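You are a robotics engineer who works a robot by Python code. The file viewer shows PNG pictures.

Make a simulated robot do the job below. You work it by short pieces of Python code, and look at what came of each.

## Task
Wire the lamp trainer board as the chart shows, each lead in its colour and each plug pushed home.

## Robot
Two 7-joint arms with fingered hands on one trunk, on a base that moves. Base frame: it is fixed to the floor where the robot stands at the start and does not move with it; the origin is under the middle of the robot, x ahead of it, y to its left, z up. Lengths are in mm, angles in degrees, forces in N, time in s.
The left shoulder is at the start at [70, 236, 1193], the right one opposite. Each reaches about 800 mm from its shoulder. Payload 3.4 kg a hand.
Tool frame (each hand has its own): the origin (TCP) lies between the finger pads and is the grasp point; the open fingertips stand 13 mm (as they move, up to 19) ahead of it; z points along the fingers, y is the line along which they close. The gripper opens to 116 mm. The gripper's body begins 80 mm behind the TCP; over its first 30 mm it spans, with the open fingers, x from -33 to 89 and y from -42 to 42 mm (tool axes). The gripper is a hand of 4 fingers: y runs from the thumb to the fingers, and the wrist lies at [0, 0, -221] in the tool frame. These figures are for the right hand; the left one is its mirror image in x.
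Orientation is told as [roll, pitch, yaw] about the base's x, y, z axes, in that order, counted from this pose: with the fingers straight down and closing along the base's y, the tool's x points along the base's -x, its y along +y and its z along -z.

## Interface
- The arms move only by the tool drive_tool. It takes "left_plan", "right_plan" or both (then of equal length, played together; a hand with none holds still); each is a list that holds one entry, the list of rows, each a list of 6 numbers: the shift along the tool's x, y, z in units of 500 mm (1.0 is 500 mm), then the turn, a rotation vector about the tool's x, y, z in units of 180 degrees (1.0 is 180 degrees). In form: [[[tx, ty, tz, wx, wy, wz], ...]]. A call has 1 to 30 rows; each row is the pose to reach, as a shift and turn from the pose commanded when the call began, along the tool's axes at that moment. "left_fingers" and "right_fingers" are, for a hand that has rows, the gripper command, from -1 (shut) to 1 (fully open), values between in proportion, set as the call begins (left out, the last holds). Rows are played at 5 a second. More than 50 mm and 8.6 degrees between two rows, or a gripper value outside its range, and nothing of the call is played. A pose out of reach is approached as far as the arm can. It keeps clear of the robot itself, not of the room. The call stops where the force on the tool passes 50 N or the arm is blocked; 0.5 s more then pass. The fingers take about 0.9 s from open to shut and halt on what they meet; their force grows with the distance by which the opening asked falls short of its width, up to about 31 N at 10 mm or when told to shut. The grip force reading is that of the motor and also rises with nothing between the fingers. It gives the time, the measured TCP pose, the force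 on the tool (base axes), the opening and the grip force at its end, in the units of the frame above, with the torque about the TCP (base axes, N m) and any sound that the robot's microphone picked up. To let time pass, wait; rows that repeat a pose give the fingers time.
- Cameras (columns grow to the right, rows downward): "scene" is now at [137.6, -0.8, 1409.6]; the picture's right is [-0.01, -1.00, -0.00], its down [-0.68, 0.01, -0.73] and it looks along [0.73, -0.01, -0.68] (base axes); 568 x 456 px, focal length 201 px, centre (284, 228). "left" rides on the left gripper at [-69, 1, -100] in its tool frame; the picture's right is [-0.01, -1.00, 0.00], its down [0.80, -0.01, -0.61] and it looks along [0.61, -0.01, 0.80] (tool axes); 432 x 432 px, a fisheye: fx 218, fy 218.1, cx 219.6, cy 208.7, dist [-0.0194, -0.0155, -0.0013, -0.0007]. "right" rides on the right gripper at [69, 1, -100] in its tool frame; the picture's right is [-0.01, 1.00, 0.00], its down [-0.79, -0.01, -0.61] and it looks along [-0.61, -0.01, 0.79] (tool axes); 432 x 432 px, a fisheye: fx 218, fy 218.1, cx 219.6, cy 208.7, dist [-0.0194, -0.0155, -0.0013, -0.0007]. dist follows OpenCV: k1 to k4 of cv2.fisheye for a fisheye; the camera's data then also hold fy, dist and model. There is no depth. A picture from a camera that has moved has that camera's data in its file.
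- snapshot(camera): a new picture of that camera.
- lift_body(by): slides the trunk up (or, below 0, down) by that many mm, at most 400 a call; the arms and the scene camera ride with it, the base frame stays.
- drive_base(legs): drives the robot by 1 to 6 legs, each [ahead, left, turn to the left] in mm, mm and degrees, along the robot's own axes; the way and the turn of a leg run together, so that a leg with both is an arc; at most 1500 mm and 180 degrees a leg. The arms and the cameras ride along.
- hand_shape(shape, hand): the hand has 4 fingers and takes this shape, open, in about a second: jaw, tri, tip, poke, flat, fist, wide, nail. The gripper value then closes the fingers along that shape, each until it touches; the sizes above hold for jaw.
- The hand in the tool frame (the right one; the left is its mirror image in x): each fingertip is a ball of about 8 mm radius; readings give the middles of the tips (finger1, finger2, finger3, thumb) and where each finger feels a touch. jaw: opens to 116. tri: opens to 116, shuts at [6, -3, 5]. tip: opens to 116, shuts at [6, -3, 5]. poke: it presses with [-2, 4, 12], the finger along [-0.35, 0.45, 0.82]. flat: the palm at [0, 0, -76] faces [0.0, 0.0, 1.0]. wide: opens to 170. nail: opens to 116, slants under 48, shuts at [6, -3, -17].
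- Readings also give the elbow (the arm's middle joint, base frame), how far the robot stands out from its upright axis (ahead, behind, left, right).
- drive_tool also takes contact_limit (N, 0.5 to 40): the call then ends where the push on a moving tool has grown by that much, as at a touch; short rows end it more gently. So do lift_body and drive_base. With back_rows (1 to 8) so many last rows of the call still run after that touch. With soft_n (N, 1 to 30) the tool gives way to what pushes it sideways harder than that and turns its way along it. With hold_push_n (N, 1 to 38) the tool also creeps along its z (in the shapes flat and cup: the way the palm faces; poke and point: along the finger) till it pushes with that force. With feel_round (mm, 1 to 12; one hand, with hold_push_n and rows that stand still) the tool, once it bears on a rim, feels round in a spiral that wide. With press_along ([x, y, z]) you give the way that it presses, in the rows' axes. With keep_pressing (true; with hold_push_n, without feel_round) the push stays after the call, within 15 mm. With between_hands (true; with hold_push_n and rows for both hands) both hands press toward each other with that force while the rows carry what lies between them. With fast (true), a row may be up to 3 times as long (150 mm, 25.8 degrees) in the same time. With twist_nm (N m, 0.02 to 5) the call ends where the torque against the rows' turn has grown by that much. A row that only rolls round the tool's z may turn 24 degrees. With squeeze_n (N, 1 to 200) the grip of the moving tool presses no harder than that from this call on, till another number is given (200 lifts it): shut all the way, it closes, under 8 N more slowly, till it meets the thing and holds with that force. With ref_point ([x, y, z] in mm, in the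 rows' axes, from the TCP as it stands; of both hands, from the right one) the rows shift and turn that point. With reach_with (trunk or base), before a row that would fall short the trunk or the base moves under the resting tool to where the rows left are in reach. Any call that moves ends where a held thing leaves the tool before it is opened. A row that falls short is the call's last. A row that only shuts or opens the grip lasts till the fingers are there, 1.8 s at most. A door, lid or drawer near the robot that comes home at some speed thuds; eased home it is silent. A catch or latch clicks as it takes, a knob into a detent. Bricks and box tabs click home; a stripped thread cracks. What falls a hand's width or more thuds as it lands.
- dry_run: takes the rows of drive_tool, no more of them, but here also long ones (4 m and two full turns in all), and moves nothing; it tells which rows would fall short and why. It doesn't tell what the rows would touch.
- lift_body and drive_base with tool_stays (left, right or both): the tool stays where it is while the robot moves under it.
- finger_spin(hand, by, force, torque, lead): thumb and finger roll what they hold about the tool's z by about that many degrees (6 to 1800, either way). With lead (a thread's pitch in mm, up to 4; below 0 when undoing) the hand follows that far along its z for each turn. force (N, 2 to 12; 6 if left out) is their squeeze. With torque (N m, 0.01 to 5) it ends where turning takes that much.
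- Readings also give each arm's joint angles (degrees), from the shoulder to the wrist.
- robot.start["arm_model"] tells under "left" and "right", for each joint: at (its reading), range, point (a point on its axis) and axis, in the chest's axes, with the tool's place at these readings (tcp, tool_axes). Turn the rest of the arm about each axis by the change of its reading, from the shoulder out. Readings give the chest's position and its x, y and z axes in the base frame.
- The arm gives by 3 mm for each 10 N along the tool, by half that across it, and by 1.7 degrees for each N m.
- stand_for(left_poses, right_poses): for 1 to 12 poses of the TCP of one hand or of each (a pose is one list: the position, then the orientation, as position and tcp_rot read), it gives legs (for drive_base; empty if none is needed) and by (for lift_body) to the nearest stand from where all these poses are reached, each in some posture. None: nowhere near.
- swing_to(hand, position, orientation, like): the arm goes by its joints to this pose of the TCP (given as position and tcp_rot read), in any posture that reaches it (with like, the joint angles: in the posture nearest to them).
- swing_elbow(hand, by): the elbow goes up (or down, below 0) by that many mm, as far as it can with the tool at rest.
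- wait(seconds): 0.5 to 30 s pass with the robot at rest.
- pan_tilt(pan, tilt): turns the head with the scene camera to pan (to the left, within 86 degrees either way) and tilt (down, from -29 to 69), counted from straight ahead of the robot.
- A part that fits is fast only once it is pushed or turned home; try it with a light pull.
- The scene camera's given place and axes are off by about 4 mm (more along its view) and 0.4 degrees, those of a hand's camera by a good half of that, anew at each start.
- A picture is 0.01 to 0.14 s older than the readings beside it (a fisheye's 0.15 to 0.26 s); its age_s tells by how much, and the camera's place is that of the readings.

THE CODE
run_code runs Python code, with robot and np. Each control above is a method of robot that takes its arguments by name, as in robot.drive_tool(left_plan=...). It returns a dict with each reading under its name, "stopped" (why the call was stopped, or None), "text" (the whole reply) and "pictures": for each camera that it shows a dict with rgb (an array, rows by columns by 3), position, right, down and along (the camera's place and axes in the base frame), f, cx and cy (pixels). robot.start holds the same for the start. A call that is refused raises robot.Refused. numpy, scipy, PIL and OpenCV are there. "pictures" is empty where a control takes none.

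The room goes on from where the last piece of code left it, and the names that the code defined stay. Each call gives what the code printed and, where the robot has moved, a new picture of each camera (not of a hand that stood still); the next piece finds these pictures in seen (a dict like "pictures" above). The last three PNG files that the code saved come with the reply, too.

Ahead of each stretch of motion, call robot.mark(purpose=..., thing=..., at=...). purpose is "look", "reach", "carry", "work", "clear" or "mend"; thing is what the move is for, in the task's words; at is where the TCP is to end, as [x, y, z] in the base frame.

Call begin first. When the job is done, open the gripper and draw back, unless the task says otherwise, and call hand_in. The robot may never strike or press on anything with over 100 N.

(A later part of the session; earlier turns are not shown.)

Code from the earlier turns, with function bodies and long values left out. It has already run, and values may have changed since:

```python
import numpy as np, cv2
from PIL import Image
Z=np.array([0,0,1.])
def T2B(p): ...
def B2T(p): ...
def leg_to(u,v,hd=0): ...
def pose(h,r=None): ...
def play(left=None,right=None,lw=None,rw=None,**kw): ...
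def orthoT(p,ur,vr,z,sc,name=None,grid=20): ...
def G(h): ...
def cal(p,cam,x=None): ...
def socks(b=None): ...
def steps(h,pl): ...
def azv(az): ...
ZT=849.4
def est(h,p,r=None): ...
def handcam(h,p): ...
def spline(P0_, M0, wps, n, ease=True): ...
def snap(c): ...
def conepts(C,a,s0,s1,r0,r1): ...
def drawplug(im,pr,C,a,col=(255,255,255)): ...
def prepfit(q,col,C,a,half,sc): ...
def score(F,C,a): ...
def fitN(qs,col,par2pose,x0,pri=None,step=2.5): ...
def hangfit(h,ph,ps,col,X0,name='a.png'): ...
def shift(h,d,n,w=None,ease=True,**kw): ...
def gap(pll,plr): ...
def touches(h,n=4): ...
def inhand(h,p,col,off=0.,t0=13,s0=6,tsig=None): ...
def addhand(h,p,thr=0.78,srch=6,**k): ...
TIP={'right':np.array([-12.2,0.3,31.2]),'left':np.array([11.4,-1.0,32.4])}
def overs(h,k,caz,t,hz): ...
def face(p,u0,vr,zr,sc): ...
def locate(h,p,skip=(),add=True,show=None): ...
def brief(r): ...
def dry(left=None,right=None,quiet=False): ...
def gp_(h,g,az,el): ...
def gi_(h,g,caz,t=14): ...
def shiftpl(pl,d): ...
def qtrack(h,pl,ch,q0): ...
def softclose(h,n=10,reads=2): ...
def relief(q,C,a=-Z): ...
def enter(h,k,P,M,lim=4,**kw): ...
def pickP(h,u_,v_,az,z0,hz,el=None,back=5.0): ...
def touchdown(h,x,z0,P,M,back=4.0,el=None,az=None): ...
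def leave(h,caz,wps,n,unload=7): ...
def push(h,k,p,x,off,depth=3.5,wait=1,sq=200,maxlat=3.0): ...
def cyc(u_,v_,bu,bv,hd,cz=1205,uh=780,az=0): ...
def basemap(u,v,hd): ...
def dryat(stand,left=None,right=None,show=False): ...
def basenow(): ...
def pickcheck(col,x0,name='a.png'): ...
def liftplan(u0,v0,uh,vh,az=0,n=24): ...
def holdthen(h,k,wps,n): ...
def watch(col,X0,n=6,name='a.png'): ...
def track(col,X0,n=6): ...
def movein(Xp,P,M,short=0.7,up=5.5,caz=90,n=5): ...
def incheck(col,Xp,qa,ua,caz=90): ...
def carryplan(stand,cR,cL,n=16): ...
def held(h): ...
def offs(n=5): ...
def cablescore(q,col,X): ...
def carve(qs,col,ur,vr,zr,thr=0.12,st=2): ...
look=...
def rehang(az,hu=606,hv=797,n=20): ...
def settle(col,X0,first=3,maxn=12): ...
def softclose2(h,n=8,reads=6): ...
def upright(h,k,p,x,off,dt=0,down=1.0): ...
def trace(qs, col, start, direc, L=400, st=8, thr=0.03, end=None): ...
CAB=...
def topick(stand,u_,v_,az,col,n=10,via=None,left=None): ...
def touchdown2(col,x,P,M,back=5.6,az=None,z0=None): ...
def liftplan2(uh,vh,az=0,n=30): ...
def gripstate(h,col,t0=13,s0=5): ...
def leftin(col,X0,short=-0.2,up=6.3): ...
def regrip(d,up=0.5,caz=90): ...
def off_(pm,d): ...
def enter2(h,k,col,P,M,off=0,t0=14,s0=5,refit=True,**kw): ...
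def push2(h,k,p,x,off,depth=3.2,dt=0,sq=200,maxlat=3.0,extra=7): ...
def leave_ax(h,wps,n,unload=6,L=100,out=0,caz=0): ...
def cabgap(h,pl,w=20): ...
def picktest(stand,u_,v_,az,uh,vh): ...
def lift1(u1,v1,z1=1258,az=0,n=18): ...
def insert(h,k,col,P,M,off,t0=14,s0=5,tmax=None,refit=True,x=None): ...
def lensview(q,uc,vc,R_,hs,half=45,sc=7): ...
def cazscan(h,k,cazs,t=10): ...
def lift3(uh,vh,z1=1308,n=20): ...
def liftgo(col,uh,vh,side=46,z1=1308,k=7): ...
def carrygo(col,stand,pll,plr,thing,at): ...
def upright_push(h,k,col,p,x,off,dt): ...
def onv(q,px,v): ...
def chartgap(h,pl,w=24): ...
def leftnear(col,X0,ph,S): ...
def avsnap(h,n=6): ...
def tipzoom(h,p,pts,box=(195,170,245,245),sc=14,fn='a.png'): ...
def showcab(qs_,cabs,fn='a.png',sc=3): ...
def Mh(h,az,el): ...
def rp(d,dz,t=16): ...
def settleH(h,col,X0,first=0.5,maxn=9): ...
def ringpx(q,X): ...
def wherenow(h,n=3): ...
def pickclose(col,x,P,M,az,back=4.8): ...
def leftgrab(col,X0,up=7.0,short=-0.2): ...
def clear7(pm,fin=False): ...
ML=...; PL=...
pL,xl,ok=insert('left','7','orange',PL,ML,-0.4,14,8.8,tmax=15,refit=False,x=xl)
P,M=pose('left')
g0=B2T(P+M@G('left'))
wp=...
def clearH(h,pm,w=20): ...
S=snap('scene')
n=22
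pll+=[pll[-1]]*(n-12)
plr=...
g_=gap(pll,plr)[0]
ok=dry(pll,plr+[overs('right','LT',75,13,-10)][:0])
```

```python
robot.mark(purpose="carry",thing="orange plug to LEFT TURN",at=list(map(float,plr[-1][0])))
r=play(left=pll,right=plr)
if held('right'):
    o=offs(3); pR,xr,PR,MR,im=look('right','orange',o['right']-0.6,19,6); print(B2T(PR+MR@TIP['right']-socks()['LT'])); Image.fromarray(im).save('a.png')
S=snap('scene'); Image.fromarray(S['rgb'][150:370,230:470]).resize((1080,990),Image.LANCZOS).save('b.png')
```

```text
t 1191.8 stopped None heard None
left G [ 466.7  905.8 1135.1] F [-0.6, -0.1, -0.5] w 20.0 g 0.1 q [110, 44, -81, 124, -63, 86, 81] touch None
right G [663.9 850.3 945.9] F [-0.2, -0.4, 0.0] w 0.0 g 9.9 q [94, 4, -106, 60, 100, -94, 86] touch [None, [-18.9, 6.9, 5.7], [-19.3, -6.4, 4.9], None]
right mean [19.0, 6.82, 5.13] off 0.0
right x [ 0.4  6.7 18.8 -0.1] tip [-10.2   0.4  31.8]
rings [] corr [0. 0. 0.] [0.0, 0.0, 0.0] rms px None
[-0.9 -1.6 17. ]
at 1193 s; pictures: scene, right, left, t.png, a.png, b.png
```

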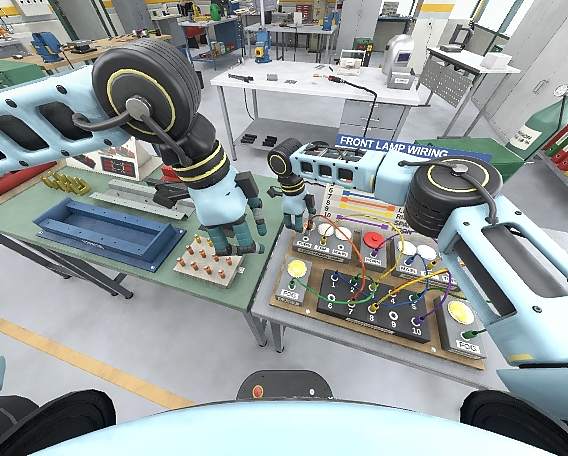

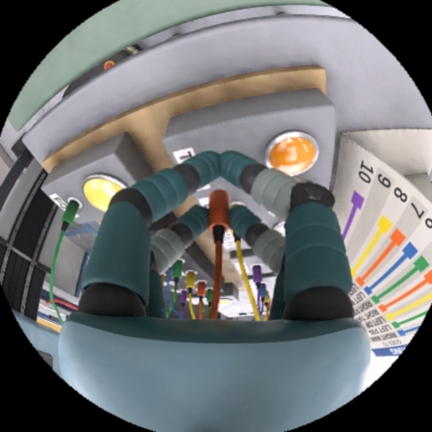

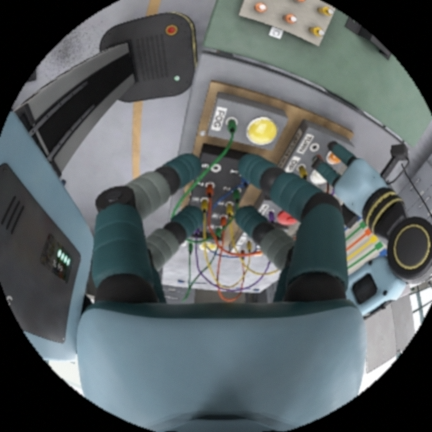

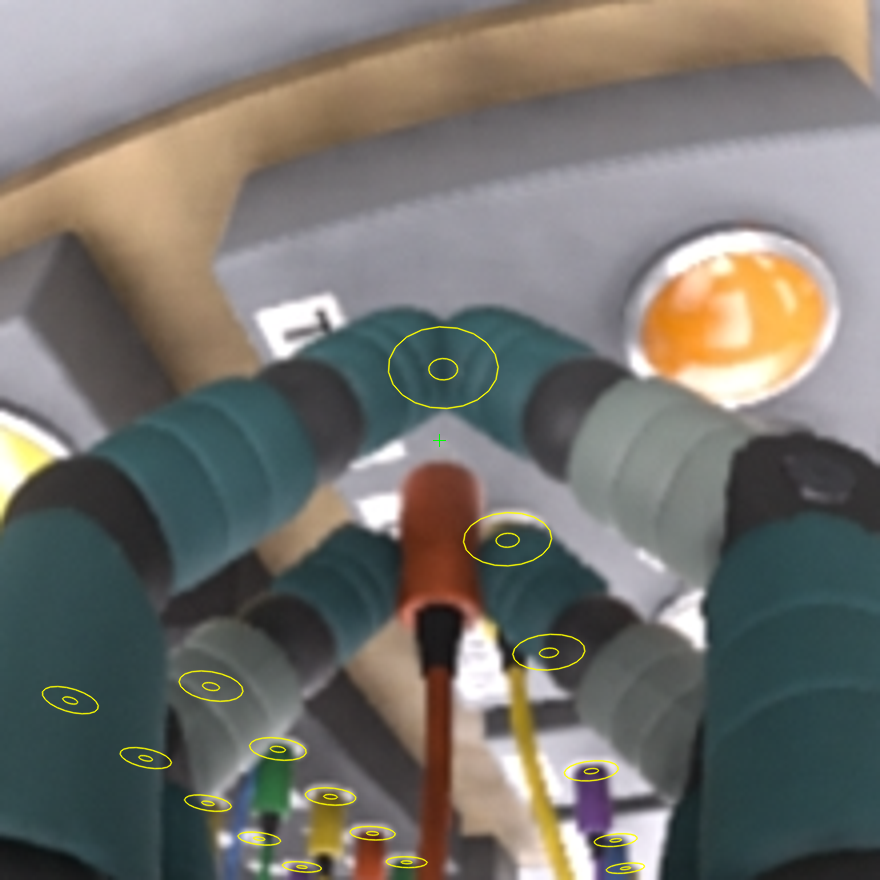

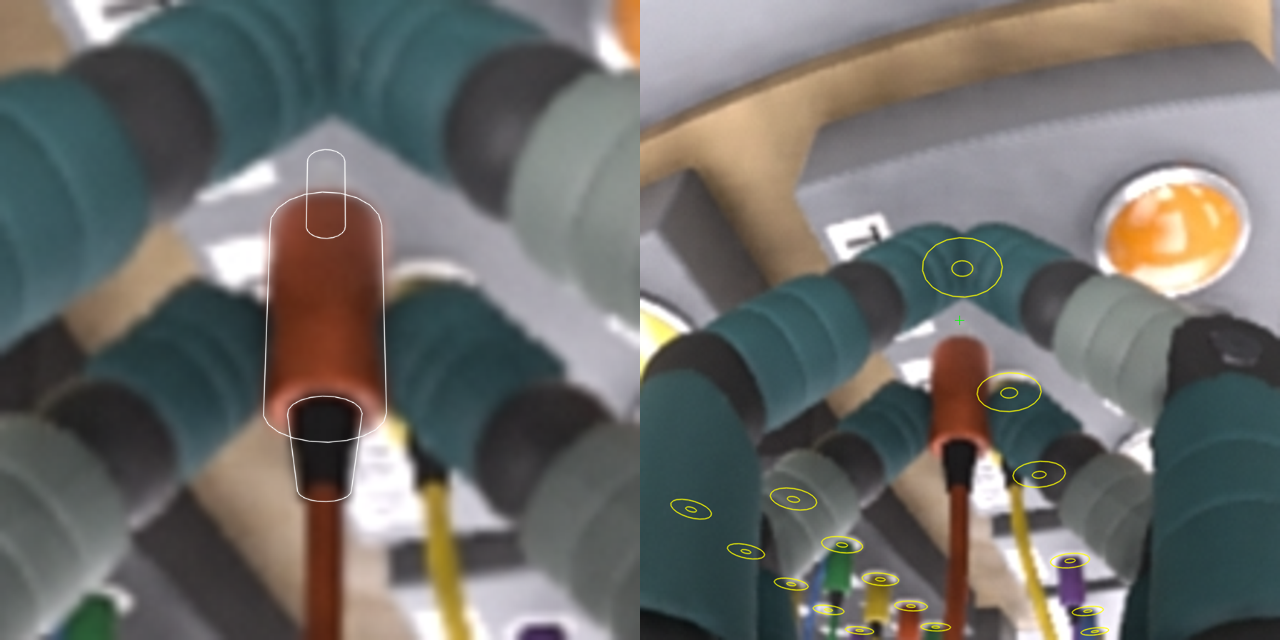

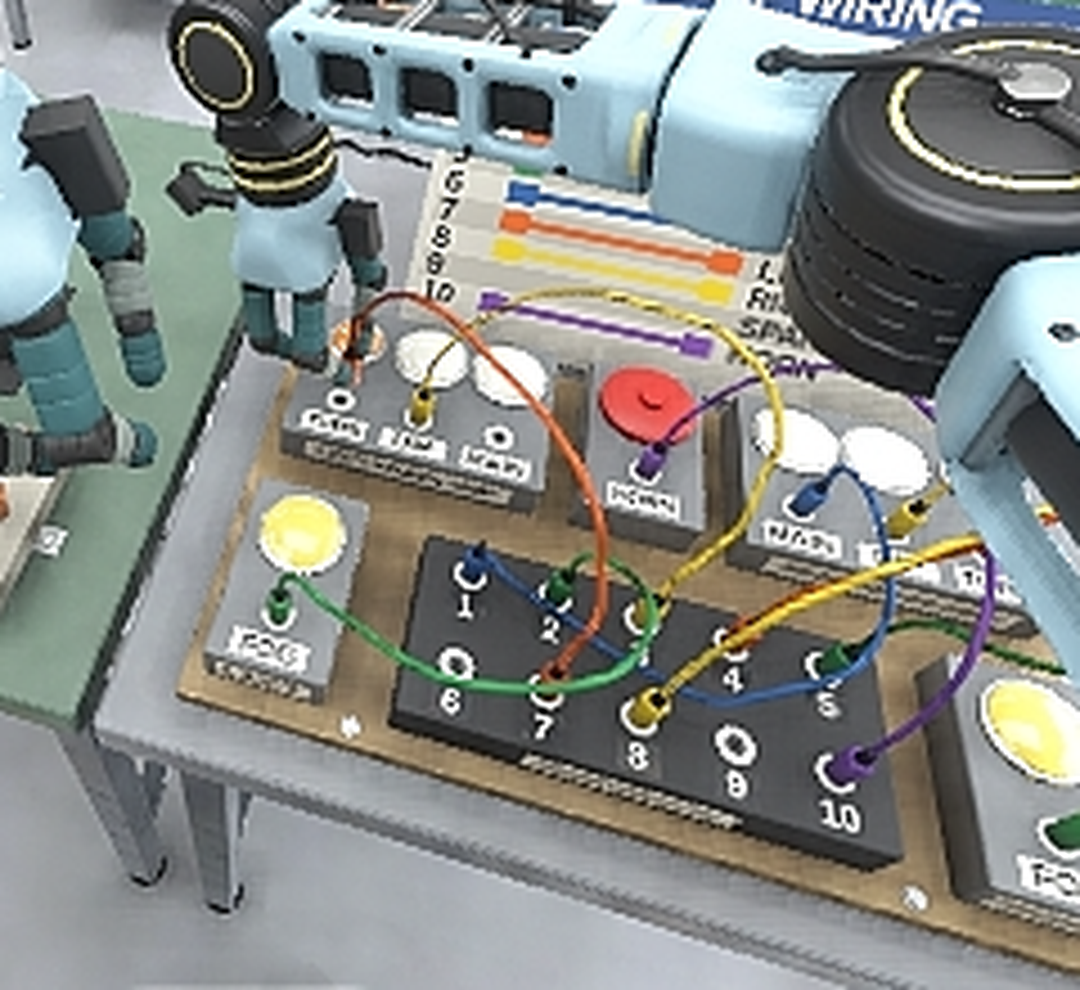

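```python
pR,xr,ok=insert('right','LT','orange',PR+T2B([-0.3,-0.5,0]),MR,0.0,19,6.4,refit=False,x=xr); print(ok)
```

```text
t 1195.8 stopped stopped in row 8 (right hand): the force on the tool changed by as much as was asked; the commanded pose now lies on the row's line, as far along as the tool got heard None
left G [ 466.6  905.6 1135.2] F [-0.4, 0.1, 0.2] w 20.0 g 0.1 q [110, 44, -81, 124, -63, 86, 81] touch None
right G [665.5 853.1 924.4] F [0.9, 0.4, -0.5] w 0.0 g 10.6 q [91, 3, -106, 57, 98, -92, 86] touch [None, [-18.5, 7.0, 4.6], [-18.9, -6.7, 5.6], None]
rings [] corr [0. 0. 0.] [0.0, 0.0, 0.0] rms px None
tip - socket [-0.1  1.4 -3.6]
rings [] corr [0. 0. 0.] [0.0, 0.0, 0.0] rms px None
x None tip-socket [-0.1  1.4 -3.6] t 15.1 G [664.4 853.5 924.5]
rings [] corr [0. 0. 0.] [0.0, 0.0, 0.0] rms px None
depth 3.6 seat 17.1 dt 1.6
rings [] corr [0. 0. 0.] [0.0, 0.0, 0.0] rms px None
grip off axis [-0.4  0.1  0. ]
t 1197.8 stopped None heard snap
left G [ 465.7  904.  1136.2] F [-0.3, 0.0, 0.3] w 20.0 g 0.0 q [110, 44, -81, 124, -63, 86, 81] touch None
right G [664.6 853.5 917.7] F [0.5, -0.2, 14.1] w 0.9 g 30.8 q [90, 4, -106, 58, 98, -90, 86] touch [None, [-19.0, 6.8, 3.7], [-18.4, -6.8, 5.2], None]
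down 6.7
rings [] corr [0. 0. 0.] [0.0, 0.0, 0.0] rms px None
tip - socket [  0.9   1.8 -10.5]
SNAP LT
True
at 1198 s; pictures: scene, right, a.png
```

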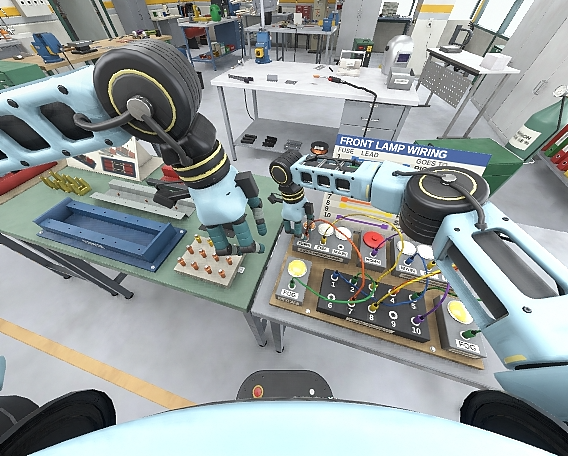

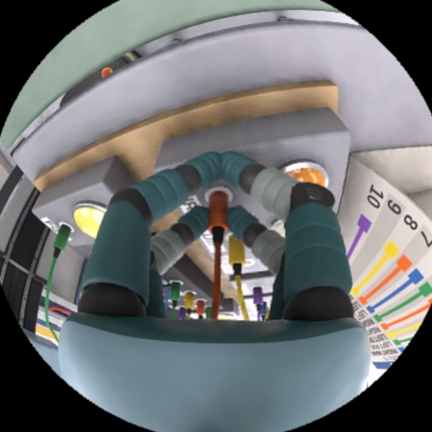

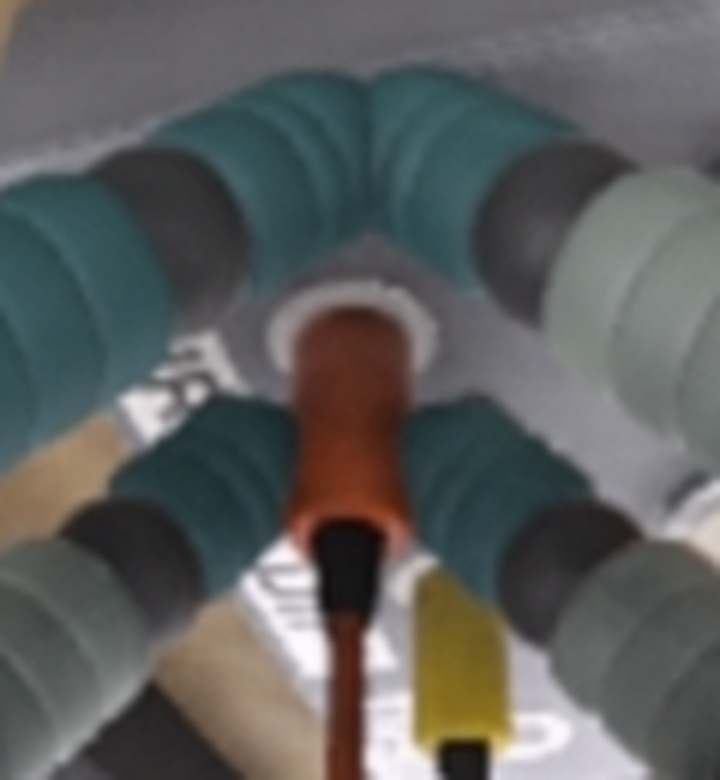

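```python
plr=leave_ax('right',[gi_('right',[682,872,1075],62,3),gp_('right',[725,842,1125],42,62),gp_('right',[775,799,1122],22,32)],18,unload=5,L=85,out=4,caz=70)
g_=gap([pose('left')]*len(plr),plr)[0]; print(steps('right',plr),min(g_),{k:min(v) for k,v in cabgap('right',plr,20).items() if min(v)<40},min(chartgap('right',plr)))
if dry(None,plr) and min(g_)>40:
    robot.mark(purpose="clear",thing="orange lead",at=list(map(float,plr[-1][0])))
    r=play(right=plr,rw=21)
    S=avsnap('scene',3); pl_=avsnap('left',3); Image.fromarray(S['rgb'][190:380,250:500]).resize((1250,950),Image.LANCZOS).save('b.png')
```

```text
(np.float64(30.928602112625803), np.float64(6.887673202008811)) 129 {} (296, 416)
t 1202.5 stopped None heard None
left G [ 467.2  903.1 1135.3] F [-1.0, -0.5, 1.1] w 20.0 g 0.0 q [110, 44, -82, 124, -63, 86, 81] touch None
right G [ 776.5  797.3 1120.8] F [-0.5, -0.7, 0.2] w 22.9 g 0.2 q [107, 51, -99, 117, 46, -64, 164] touch None
at 1203 s; pictures: scene, right, b.png
```

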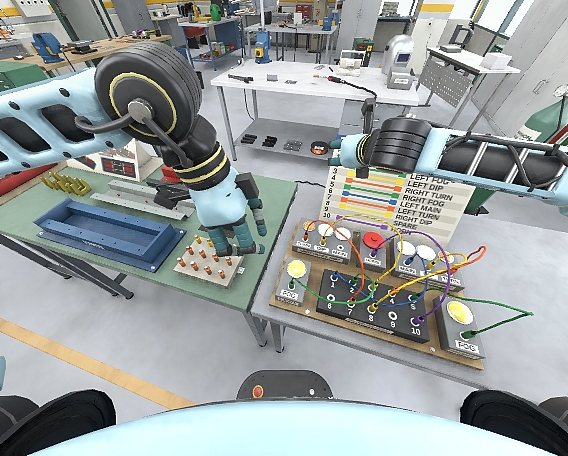

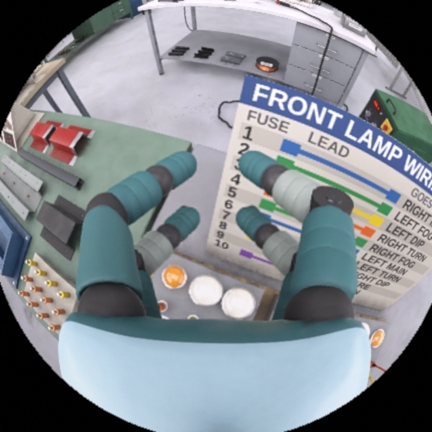

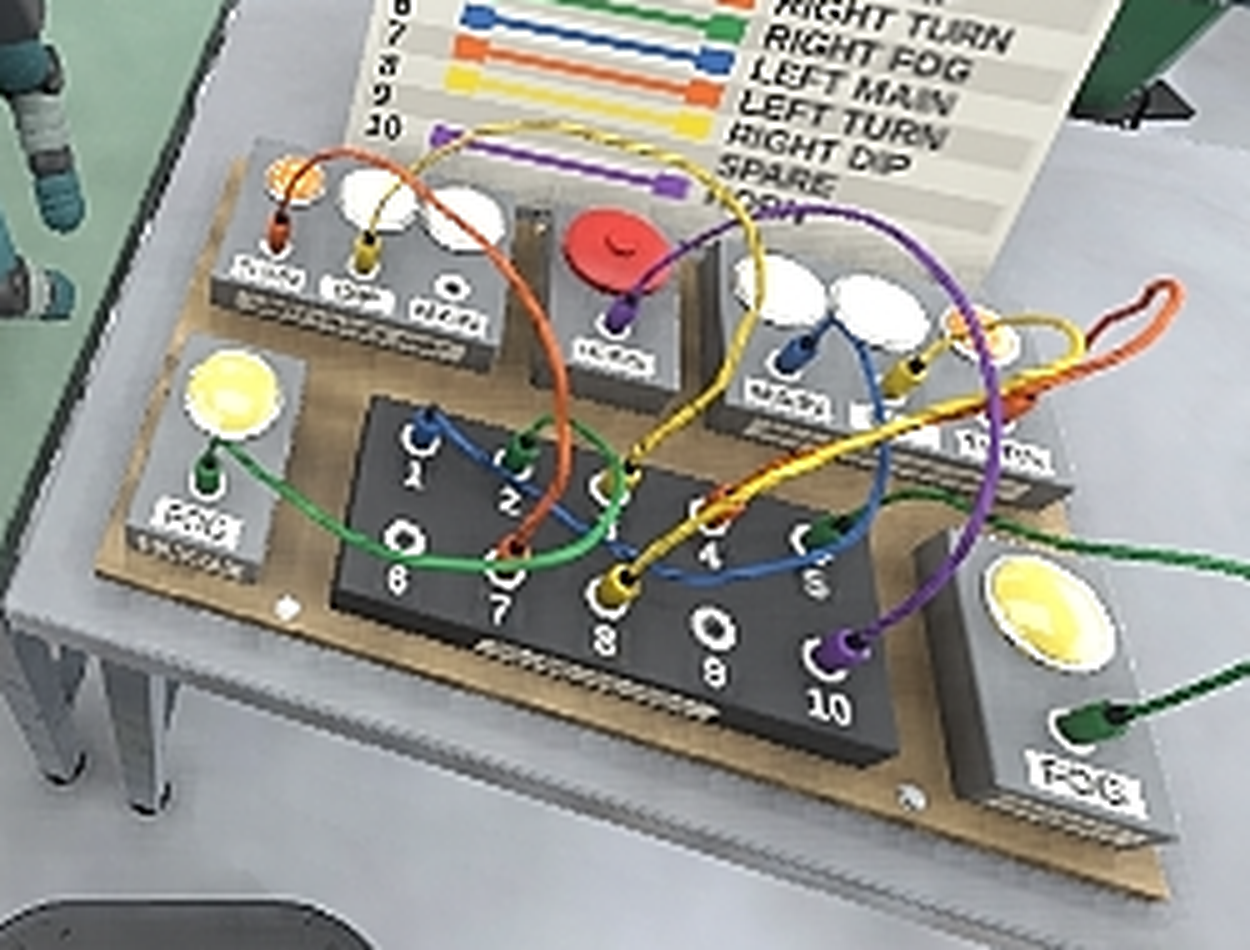

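```python
qs=cal(S,'scene'); ql,P,M=handcam('left',pl_); qsA=qs; qlA=ql
co=trace([ql,qs],'orange',[666,853,934],[0,0,1],L=376); print(np.round(co[::3]).astype(int).tolist(), co[-1])
co2=trace([ql,qs],'orange',[502,698,934],[0,0,1],L=376); print(np.round(co2[::3]).astype(int).tolist(), co2[-1])
cg=trace([ql,qs],'green',[502,853,934],[0,0,1],L=376); print(np.round(cg[::3]).astype(int).tolist(), cg[-1])
Image.fromarray(pl_['rgb'][90:320,150:380]).resize((920,920),Image.LANCZOS).save('b.png')
showcab([ql,qs],{'purple10':co2,'o':co,'g':cg})
```

```text
[[666, 853, 934], [666, 850, 957], [661, 845, 980], [658, 832, 1000], [652, 816, 1016], [640, 796, 1022], [627, 777, 1022], [618, 756, 1015], [624, 741, 998], [632, 731, 978], [644, 720, 960], [661, 709, 948], [677, 694, 939], [693, 678, 931], [707, 661, 922], [723, 644, 914]] [732.2 632.4 908.8]
[[502, 698, 934], [503, 699, 958], [504, 700, 982], [509, 700, 1005], [518, 706, 1026], [527, 716, 1046], [540, 730, 1061], [557, 744, 1068], [575, 759, 1065], [593, 772, 1056], [611, 782, 1043], [625, 778, 1025], [634, 767, 1007], [637, 749, 991], [633, 730, 976], [645, 719, 959]] [656.  712.8 949.6]
[[502, 853, 934], [499, 849, 957], [489, 836, 974], [476, 819, 985], [465, 799, 991], [459, 776, 988], [461, 757, 975], [468, 748, 954], [477, 751, 932], [488, 754, 911], [498, 752, 889], [506, 744, 868], [516, 732, 852], [522, 709, 851], [523, 685, 853], [532, 663, 857]] [540.4 650.  859.6]
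at 1203 s; pictures: b.png, a.png
```

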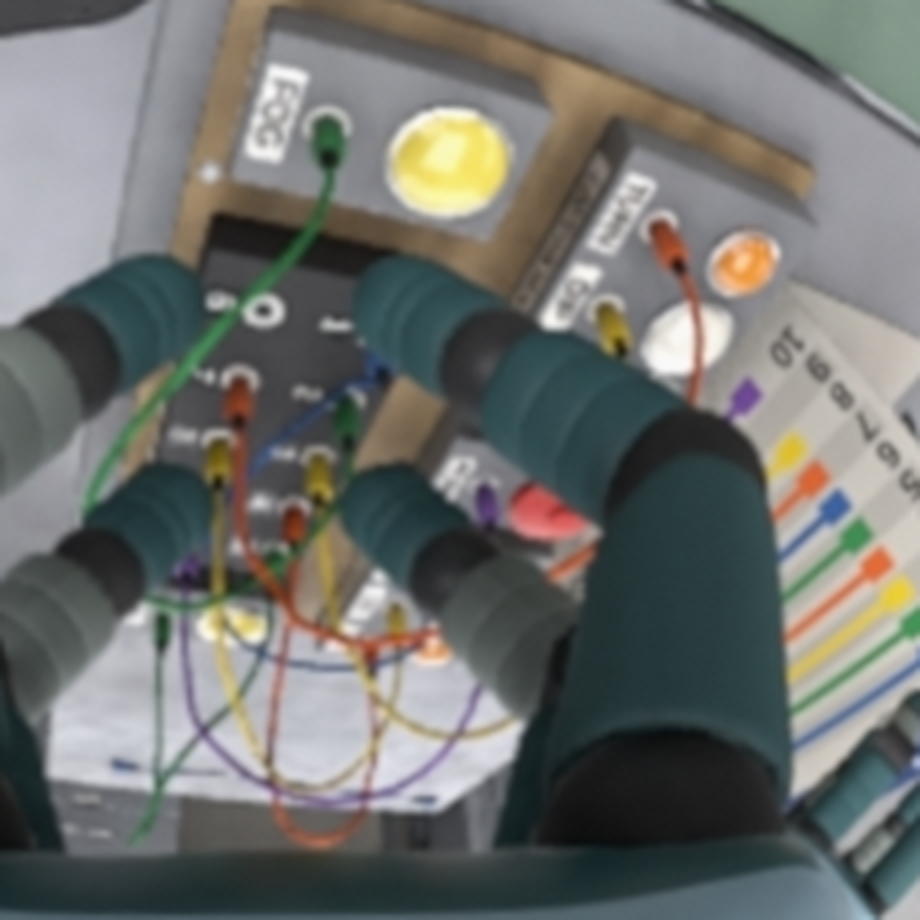

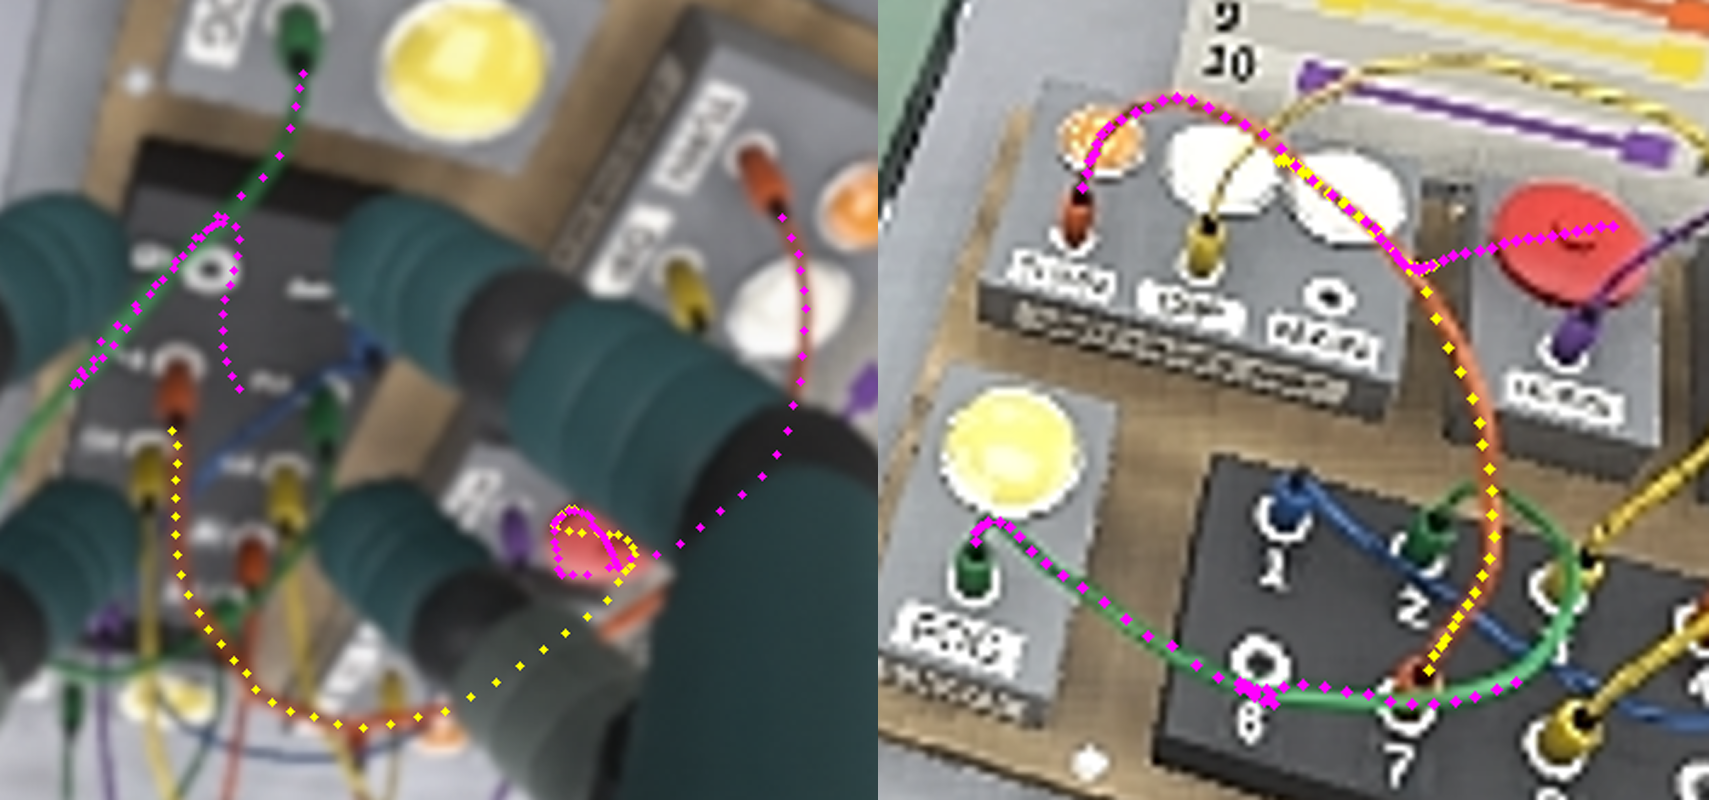

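```python
CAB['orange7']=np.array([(502,698,934),(503,699,958),(504,700,982),(509,700,1005),(518,706,1026),(527,716,1046),(540,730,1061),(557,744,1068),(575,759,1067),(593,772,1061),(613,787,1051),(635,803,1035),(652,820,1016),(658,834,1000),(661,845,980),(666,850,957),(666,853,934)],float)
a_=orthoT(qsA,(-200,900),(600,1900),0,0.55,grid=100); b_=orthoT(qlA,(-200,900),(600,1900),0,0.55,grid=100)
Image.fromarray(np.hstack([a_,b_])).save('a.png')
for h,k,cz,t in(('right','LM',(-60,-50,-40,-30,-15,0),10),('left','6',(70,85,100,115),14)): cazscan(h,k,cz,t=t)
```

```text
== right LM
-60 {'yellow3': (-16, -11)}
-50 {'yellow3': (-13, -7)}
-40 {'yellow3': (-11, -4)}
-30 {'yellow3': (-10, -4)}
-15 {'yellow3': (-10, -6)}
0 {'yellow3': (-12, -9)}
== left 6
70 {'green2': (9, 16), 'orange7': (2, 25)}
85 {'green2': (0, 9), 'orange7': (10, 36)}
100 {'green2': (-7, -2), 'orange7': (19, 42)}
115 {'green2': (-9, -9)}
at 1203 s; pictures: a.png
```

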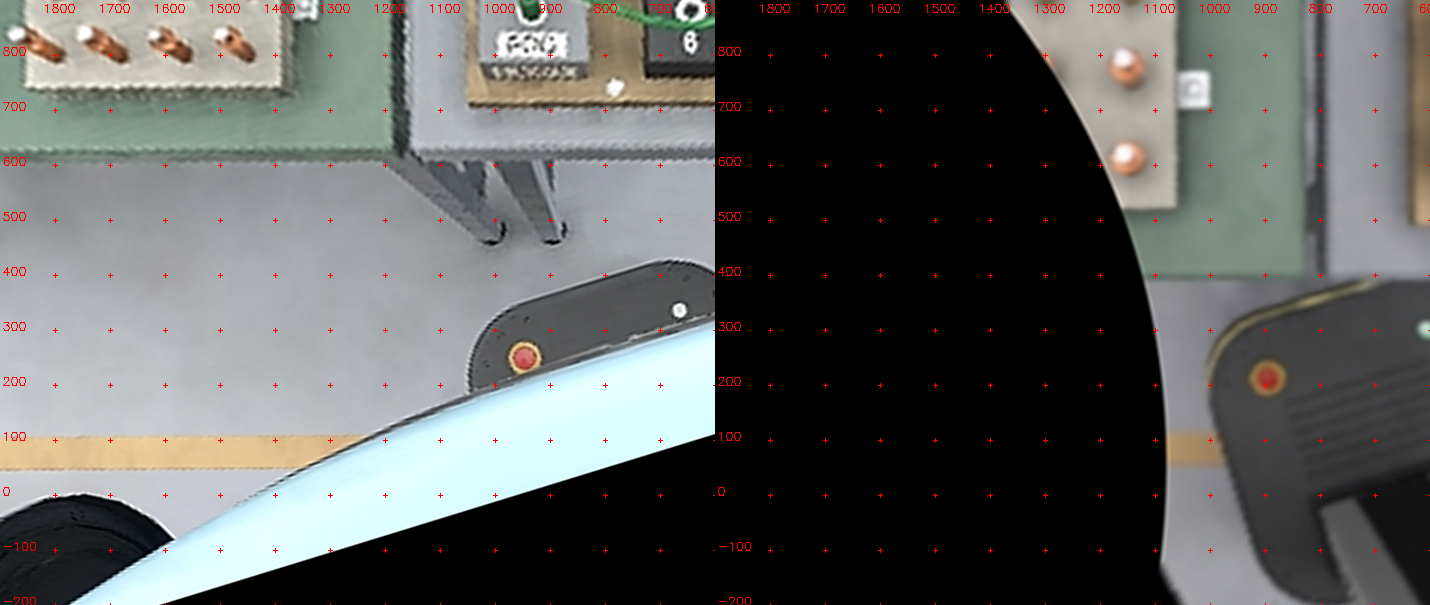

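```python
TIP['right']=np.array([-10.2,0.4,32.]); TIP['left']=np.array([11.5,0,33.])
st6=(175,1058,0)
seqR=[gi_('right',[690,715,1148],-35,12),off_(overs('right','LM',-48,13,100),T2B([18,-18,0])),overs('right','LM',-48,13,18),overs('right','LM',-48,13,-10),off_(overs('right','LM',-48,13,100),T2B([25,-25,0]))]
seqL=[gi_('left',[510,770,1148],95,14)]+[overs('left','6',98,14,hz) for hz in(100,18,-10)]+[off_(overs('left','6',98,14,100),T2B([0,30,0]))]
print(dryat(st6,seqL,seqR),gap(seqL,seqR))
print(picktest((268,150,-15),955,-80,-6,770,20))
# hands along the drive
x0,y0,h0=basenow(); lg=leg_to(268,150,-15); out=[]
for a in np.linspace(0.1,1,10):
    th=np.radians(lg[2])*a; Vm=np.array([[np.sin(th),-(1-np.cos(th))],[1-np.cos(th),np.sin(th)]])/th; d=Vm@np.array(lg[:2])*a
    hr=np.radians(h0); d=np.array([[np.cos(hr),-np.sin(hr)],[np.sin(hr),np.cos(hr)]])@d; s_=(x0+d[0],y0+d[1],h0+np.degrees(th)); _,fi=basemap(*s_)
    out.append((np.round(s_).tolist(),chartgap('right',[fi(*pose('right'))])[0],min(min(v) for v in cabgap('right',[fi(*pose('right'))],22).values()),min(min(v) for v in cabgap('left',[fi(*pose('left'))],22).values())))
for o_ in out: print(o_)
```

```text
left hand would fall short: row 1, 2, 3, 4, 5 (row 1: the arm would meet the robot's body; short by 29.0 mm and 1.0 degrees; no clear posture reaches the last pose from here; it does with the base 0.0 mm ahead and -100.0 to the left; it does with the tool turned by [-9.0, -11.0, 3.0] degrees about the base axes; with reach_with the robot looks for a place from which the rows are in reach)
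False ([146, 123, 99, 99, 149], [188, 181, 162, 162, 196])
True
([186.0, 708.0, 14.0], (207, 349), 113, 86)
([209.0, 649.0, 11.0], (127, 298), 127, 59)
([229.0, 589.0, 8.0], (67, 264), 132, 58)
([245.0, 528.0, 4.0], (58, 258), 156, 50)
([258.0, 465.0, 1.0], (83, 267), 203, 39)
([267.0, 403.0, -2.0], (166, 304), 264, 46)
([272.0, 340.0, -5.0], (252, 363), 335, 106)
([274.0, 276.0, -9.0], (341, 429), 412, 155)
([273.0, 213.0, -12.0], (433, 503), 489, 216)
([268.0, 150.0, -15.0], (525, 581), 560, 283)
at 1203 s; pictures: scene
```

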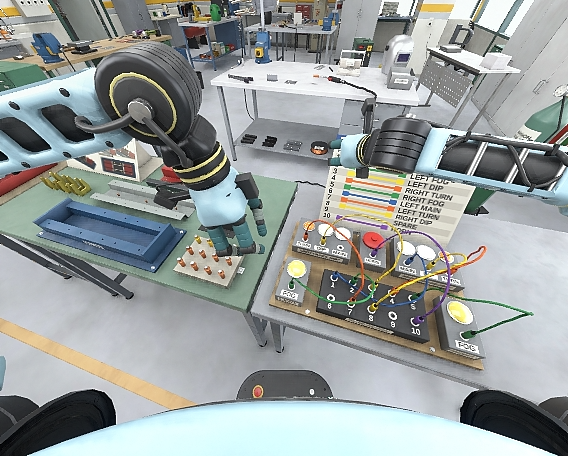

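```python
import io,contextlib
def try6(st,cz=-45):
    seqR=[gi_('right',[690,715,1148],cz+15,12),off_(overs('right','LM',cz,13,100),T2B([18,-18,0])),overs('right','LM',cz,13,18),overs('right','LM',cz,11,-12),off_(overs('right','LM',cz,13,100),T2B([25,-25,0]))]
    seqL=[gi_('left',[510,775,1148],95,14)]+[overs('left','6',98,14,hz) for hz in(100,18,-12)]+[off_(overs('left','6',98,14,100),T2B([0,30,0]))]
    b=io.StringIO()
    with contextlib.redirect_stdout(b): ok=dryat(st,seqL,seqR)
    return ok,[l[:110] for l in b.getvalue().split('\n') if l]
for st in[(180,1030,-12),(185,1000,-10),(185,1040,-15),(185,980,-5),(185,1010,-16),(180,950,0)]:
    print(st,try6(st))
```

```text
(180, 1030, -12) (True, [])
(185, 1000, -10) (True, [])
(185, 1040, -15) (False, ['left hand would fall short: row 1 (row 1: the arm would meet the other arm; short by 11.0 mm and 1.0 degrees; '])
(185, 980, -5) (True, [])
(185, 1010, -16) (True, [])
(180, 950, 0) (True, [])
at 1203 s; pictures: scene
```

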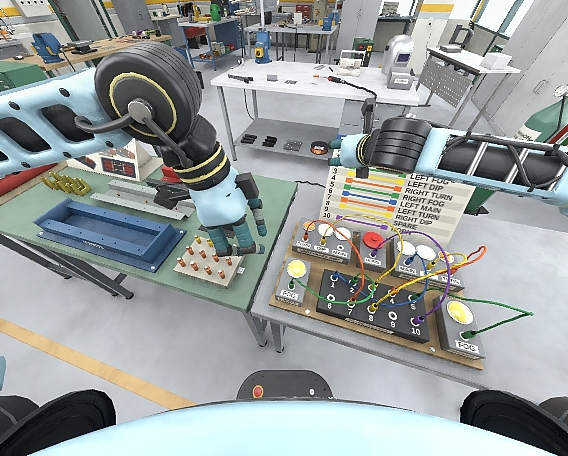

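```python
for st,cz in[((178,980,-4),-55),((178,960,0),-52),((178,1000,-4),-48),((178,940,0),-48)]:
    print(st,cz,try6(st,cz))
res=topick((268,150,-15),955,-79,-7,'blue',n=13,via=pickP('right',940,-82,-7,ZT,85,14))
if res: x,P,M=res
```

```text
(178, 980, -4) -55 (True, [])
(178, 960, 0) -52 (True, [])
(178, 1000, -4) -48 (True, [])
(178, 940, 0) -48 (True, [])
t 1206.9 stopped None heard None
left G [ 607.8  103.9 1134.1] F [0.0, -0.1, -0.3] w 20.0 g 0.0 q [110, 44, -82, 124, -63, 86, 81] touch None
right G [ 813.3 -148.2 1120.5] F [-0.1, 0.8, -0.2] w 22.9 g 0.0 q [107, 51, -99, 117, 46, -64, 164] touch None
[272.5 150.6 -14.5]
(np.float64(23.94614961644157), np.float64(1.93853679170463)) [251, 237, 222, 205, 186, 167, 147, 126, 106, 86, 67, 48, 31] [162, 150, 139, 131, 128, 128, 130, 136, 147, 161, 174, 188, 202]
t 1210.1 stopped None heard None
left G [ 607.8  104.4 1134.2] F [-0.1, -0.1, -0.4] w 20.0 g 0.0 q [110, 44, -81, 124, -63, 86, 81] touch None
right G [947.7 -76.5 887.1] F [-0.1, 0.3, 0.2] w 26.5 g 0.1 q [42, 12, -60, 66, -35, -36, 173] touch None
[954.8 -79.7  -6.8] [948.1 -76.4 887.2]
at 1210 s; pictures: scene, right, left, a.png
```

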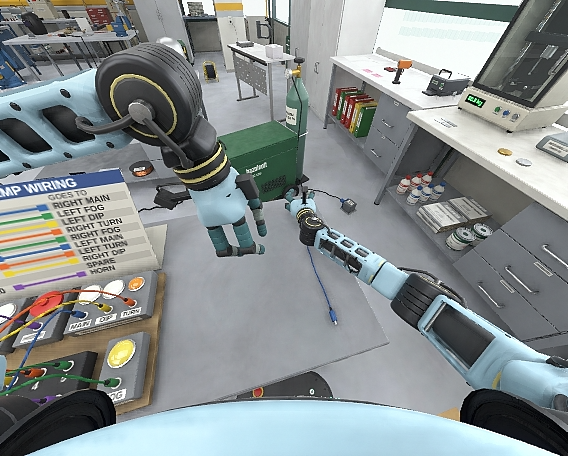

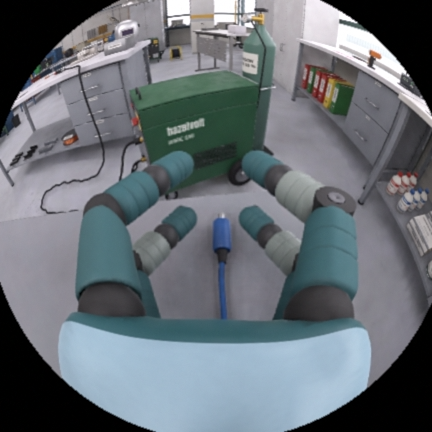

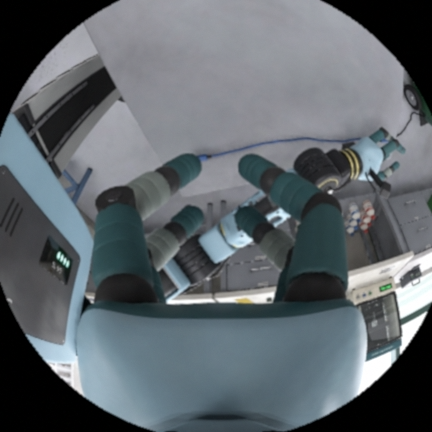

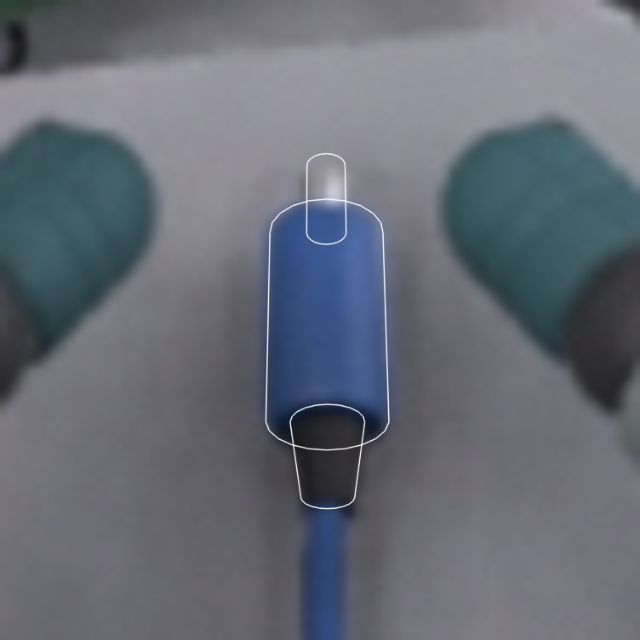

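```python
qsB=cal(avsnap('scene',3),'scene')
ok=dry(None,[pickP('right',x[0],x[1],-6.5,ZT,6,13),pickP('right',x[0],x[1],-6.5,ZT,-4,13)]); print(ok)
if ok: offR=pickclose('blue',x,P,M,-6.5,back=5.5)
```

```text
True
t 1211.2 stopped None heard None
left G [ 607.8  104.3 1134.2] F [0.7, -0.3, 0.6] w 20.0 g 0.0 q [110, 44, -81, 124, -63, 86, 81] touch None
right G [949.6 -81.4 864.6] F [-0.2, -0.2, 0.6] w 26.5 g 0.0 q [37, 8, -51, 60, -45, -29, 173] touch None
at 6 mm: plug [956.5 -80.8  -6.9] corr [1.2 0.5 0. ] height 7.8
t 1213.2 stopped stopped in row 7 (right hand): the force on the tool changed by as much as was asked; the commanded pose now lies on the row's line, as far along as the tool got heard None
left G [ 607.7  104.3 1134.2] F [-0.4, -0.4, -0.2] w 20.0 g 0.1 q [110, 44, -81, 124, -63, 86, 81] touch None
right G [951.9 -79.4 856.7] F [0.0, 0.9, 1.5] w 25.9 g 0.0 q [34, 3, -42, 57, -51, -25, 169] touch [None, [-24.7, 21.5, 5.7], [-25.3, -20.6, 6.6], None]
in hand [-0.2  4.8 14.2  0.5]
grip 10.0 per read [-0.1, -0.3, -0.1, 0.2, 0.2, 0.3] off 0.04 tips x 18.85
[ 0.3  3.3 14.7  0.2] [-12.4   0.4  28.9]
at 1217 s; pictures: scene, right, a.png, b.png
```

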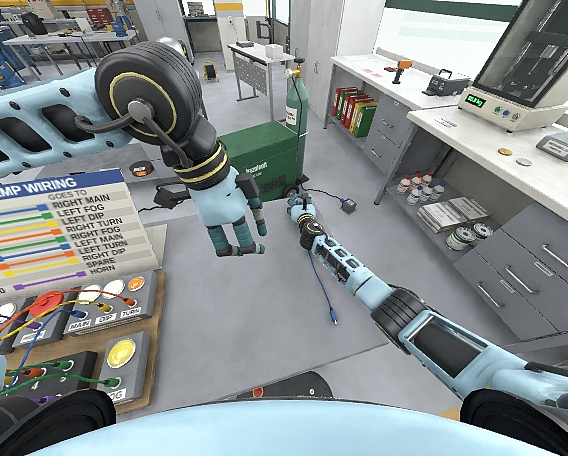

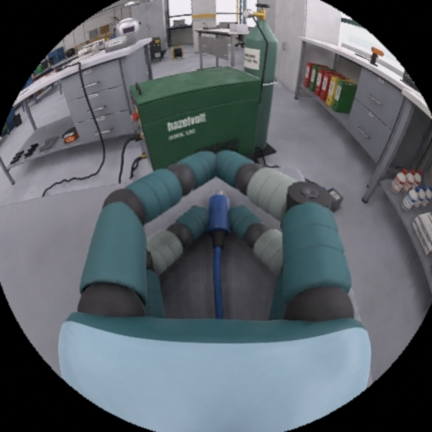

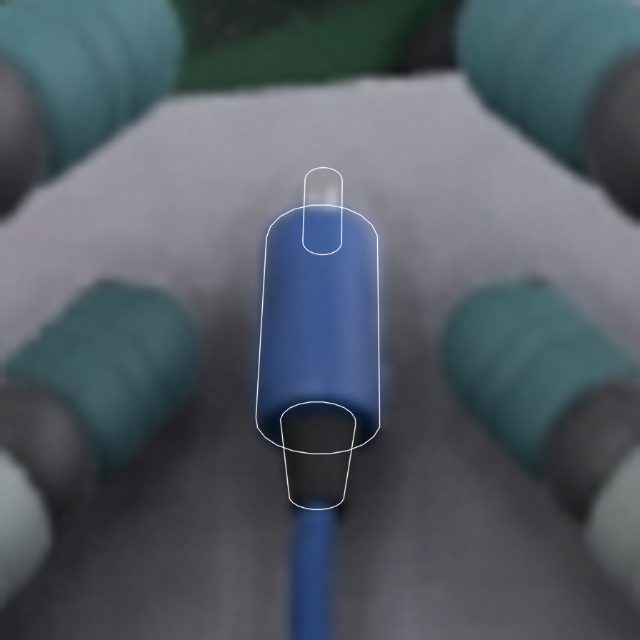

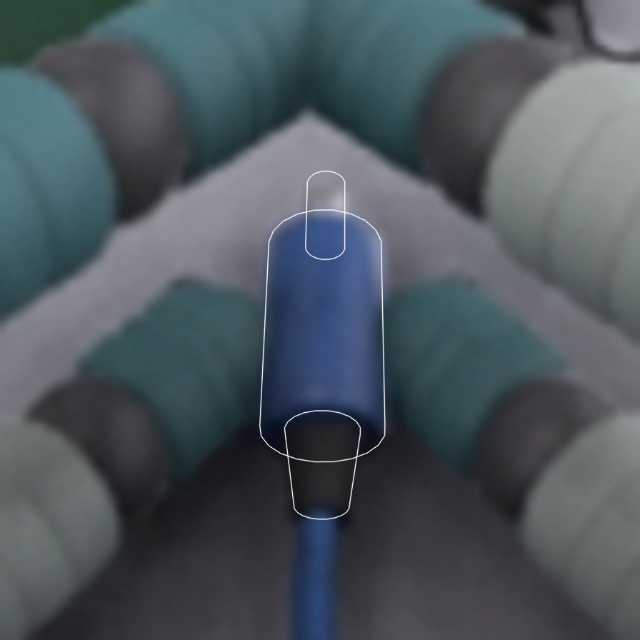

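```python
P1_,M1_=pose('right'); d=-azv(-6.5)*3.4
robot.mark(purpose="mend",thing="blue lead's plug",at=list(map(float,P1_+d)))
r=play(right=[(P1_,M1_),(P1_+Z*0.8,M1_),(P1_+d*0.6+Z*0.8,M1_),(P1_+d+Z*0.1,M1_)],rw=22)
p=snap('right'); xx,tip,a,im=inhand('right',p,'blue',-0.7,13,7,3); print(xx)
if 6.2<xx[1]<9.2 and abs(xx[0])<3:
    offR=softclose2('right',10,5)
    p=snap('right'); xr,tipr,a,im=inhand('right',p,'blue',offR or 0,13,6,3); print(xr,tipr); Image.fromarray(im).save('b.png')
```

```text
t 1219.5 stopped None heard None
left G [ 606.   105.5 1135.8] F [-0.1, 0.4, 0.8] w 20.0 g 0.1 q [110, 44, -81, 124, -63, 86, 81] touch None
right G [949.  -78.3 856.7] F [0.6, -0.6, 1.4] w 22.5 g 0.1 q [32, 2, -38, 59, -51, -24, 165] touch [None, [-25.7, 19.4, 6.6], [-25.8, -18.8, 6.1], None]
[ 0.6  7.4 13.4  0.7]
grip 10.3 per read [1.2, 0.2, 0.2, 1.2, -0.6, -0.3] off 0.3 tips x 19.4
[-1.   5.8 14.2  1.2] [-11.7  -0.4  31.3]
at 1224 s; pictures: scene, right, b.png
```

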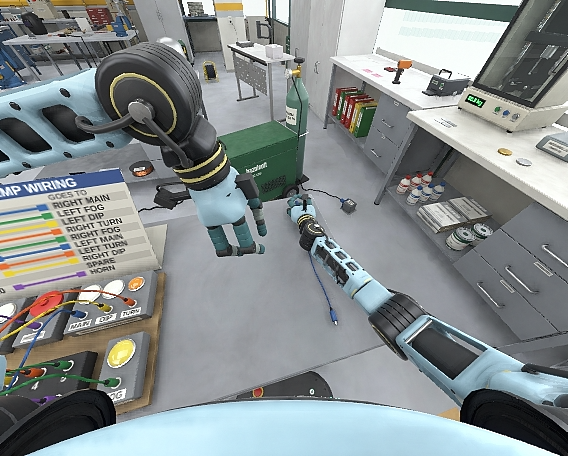

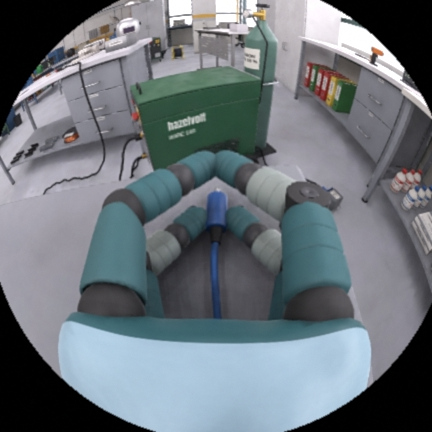

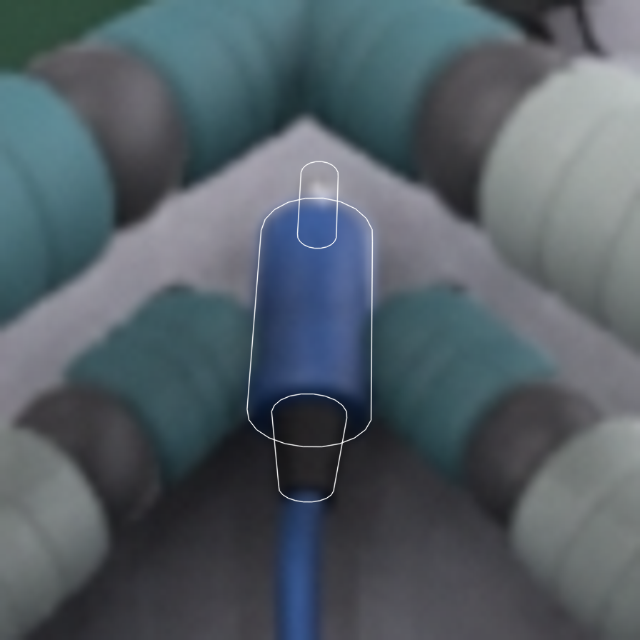

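```python
X0=liftgo('blue',770,-10)
```

```text
(np.float64(34.10080686795775), np.float64(0.9834341620555495)) (np.float64(24.585385608802177), np.float64(3.2543071742797967)) [221, 212, 199, 179, 156, 133, 114, 91, 79, 81, 90, 100, 107, 105, 101, 100, 105, 114, 127, 141]
t 1228.5 stopped None heard None
left G [710.3  33.3 907.1] F [-0.1, -0.1, 0.2] w 29.6 g 0.1 q [88, 29, -102, 103, -95, 64, 89] touch None
right G [ 766.3  -10.8 1308.2] F [-0.3, 0.6, -0.5] w 4.6 g 10.0 q [51, 0, -32, 131, -6, -89, 115] touch [None, [-18.8, 5.8, 4.2], [-17.6, -7.7, 4.8], None]
None None None None None None right 1250.0 [-0.9  6.3 17.  -0.1] [None, [-19.1, 5.9, 4.2], [-18.2, -7.7, 3.8], None]
right 1270.0 [-1.   6.3 17.  -0.2] [None, [-18.6, 6.4, 3.8], [-18.8, -8.4, 3.9], None]
at 1270 s; pictures: scene, right, left, t.png
```

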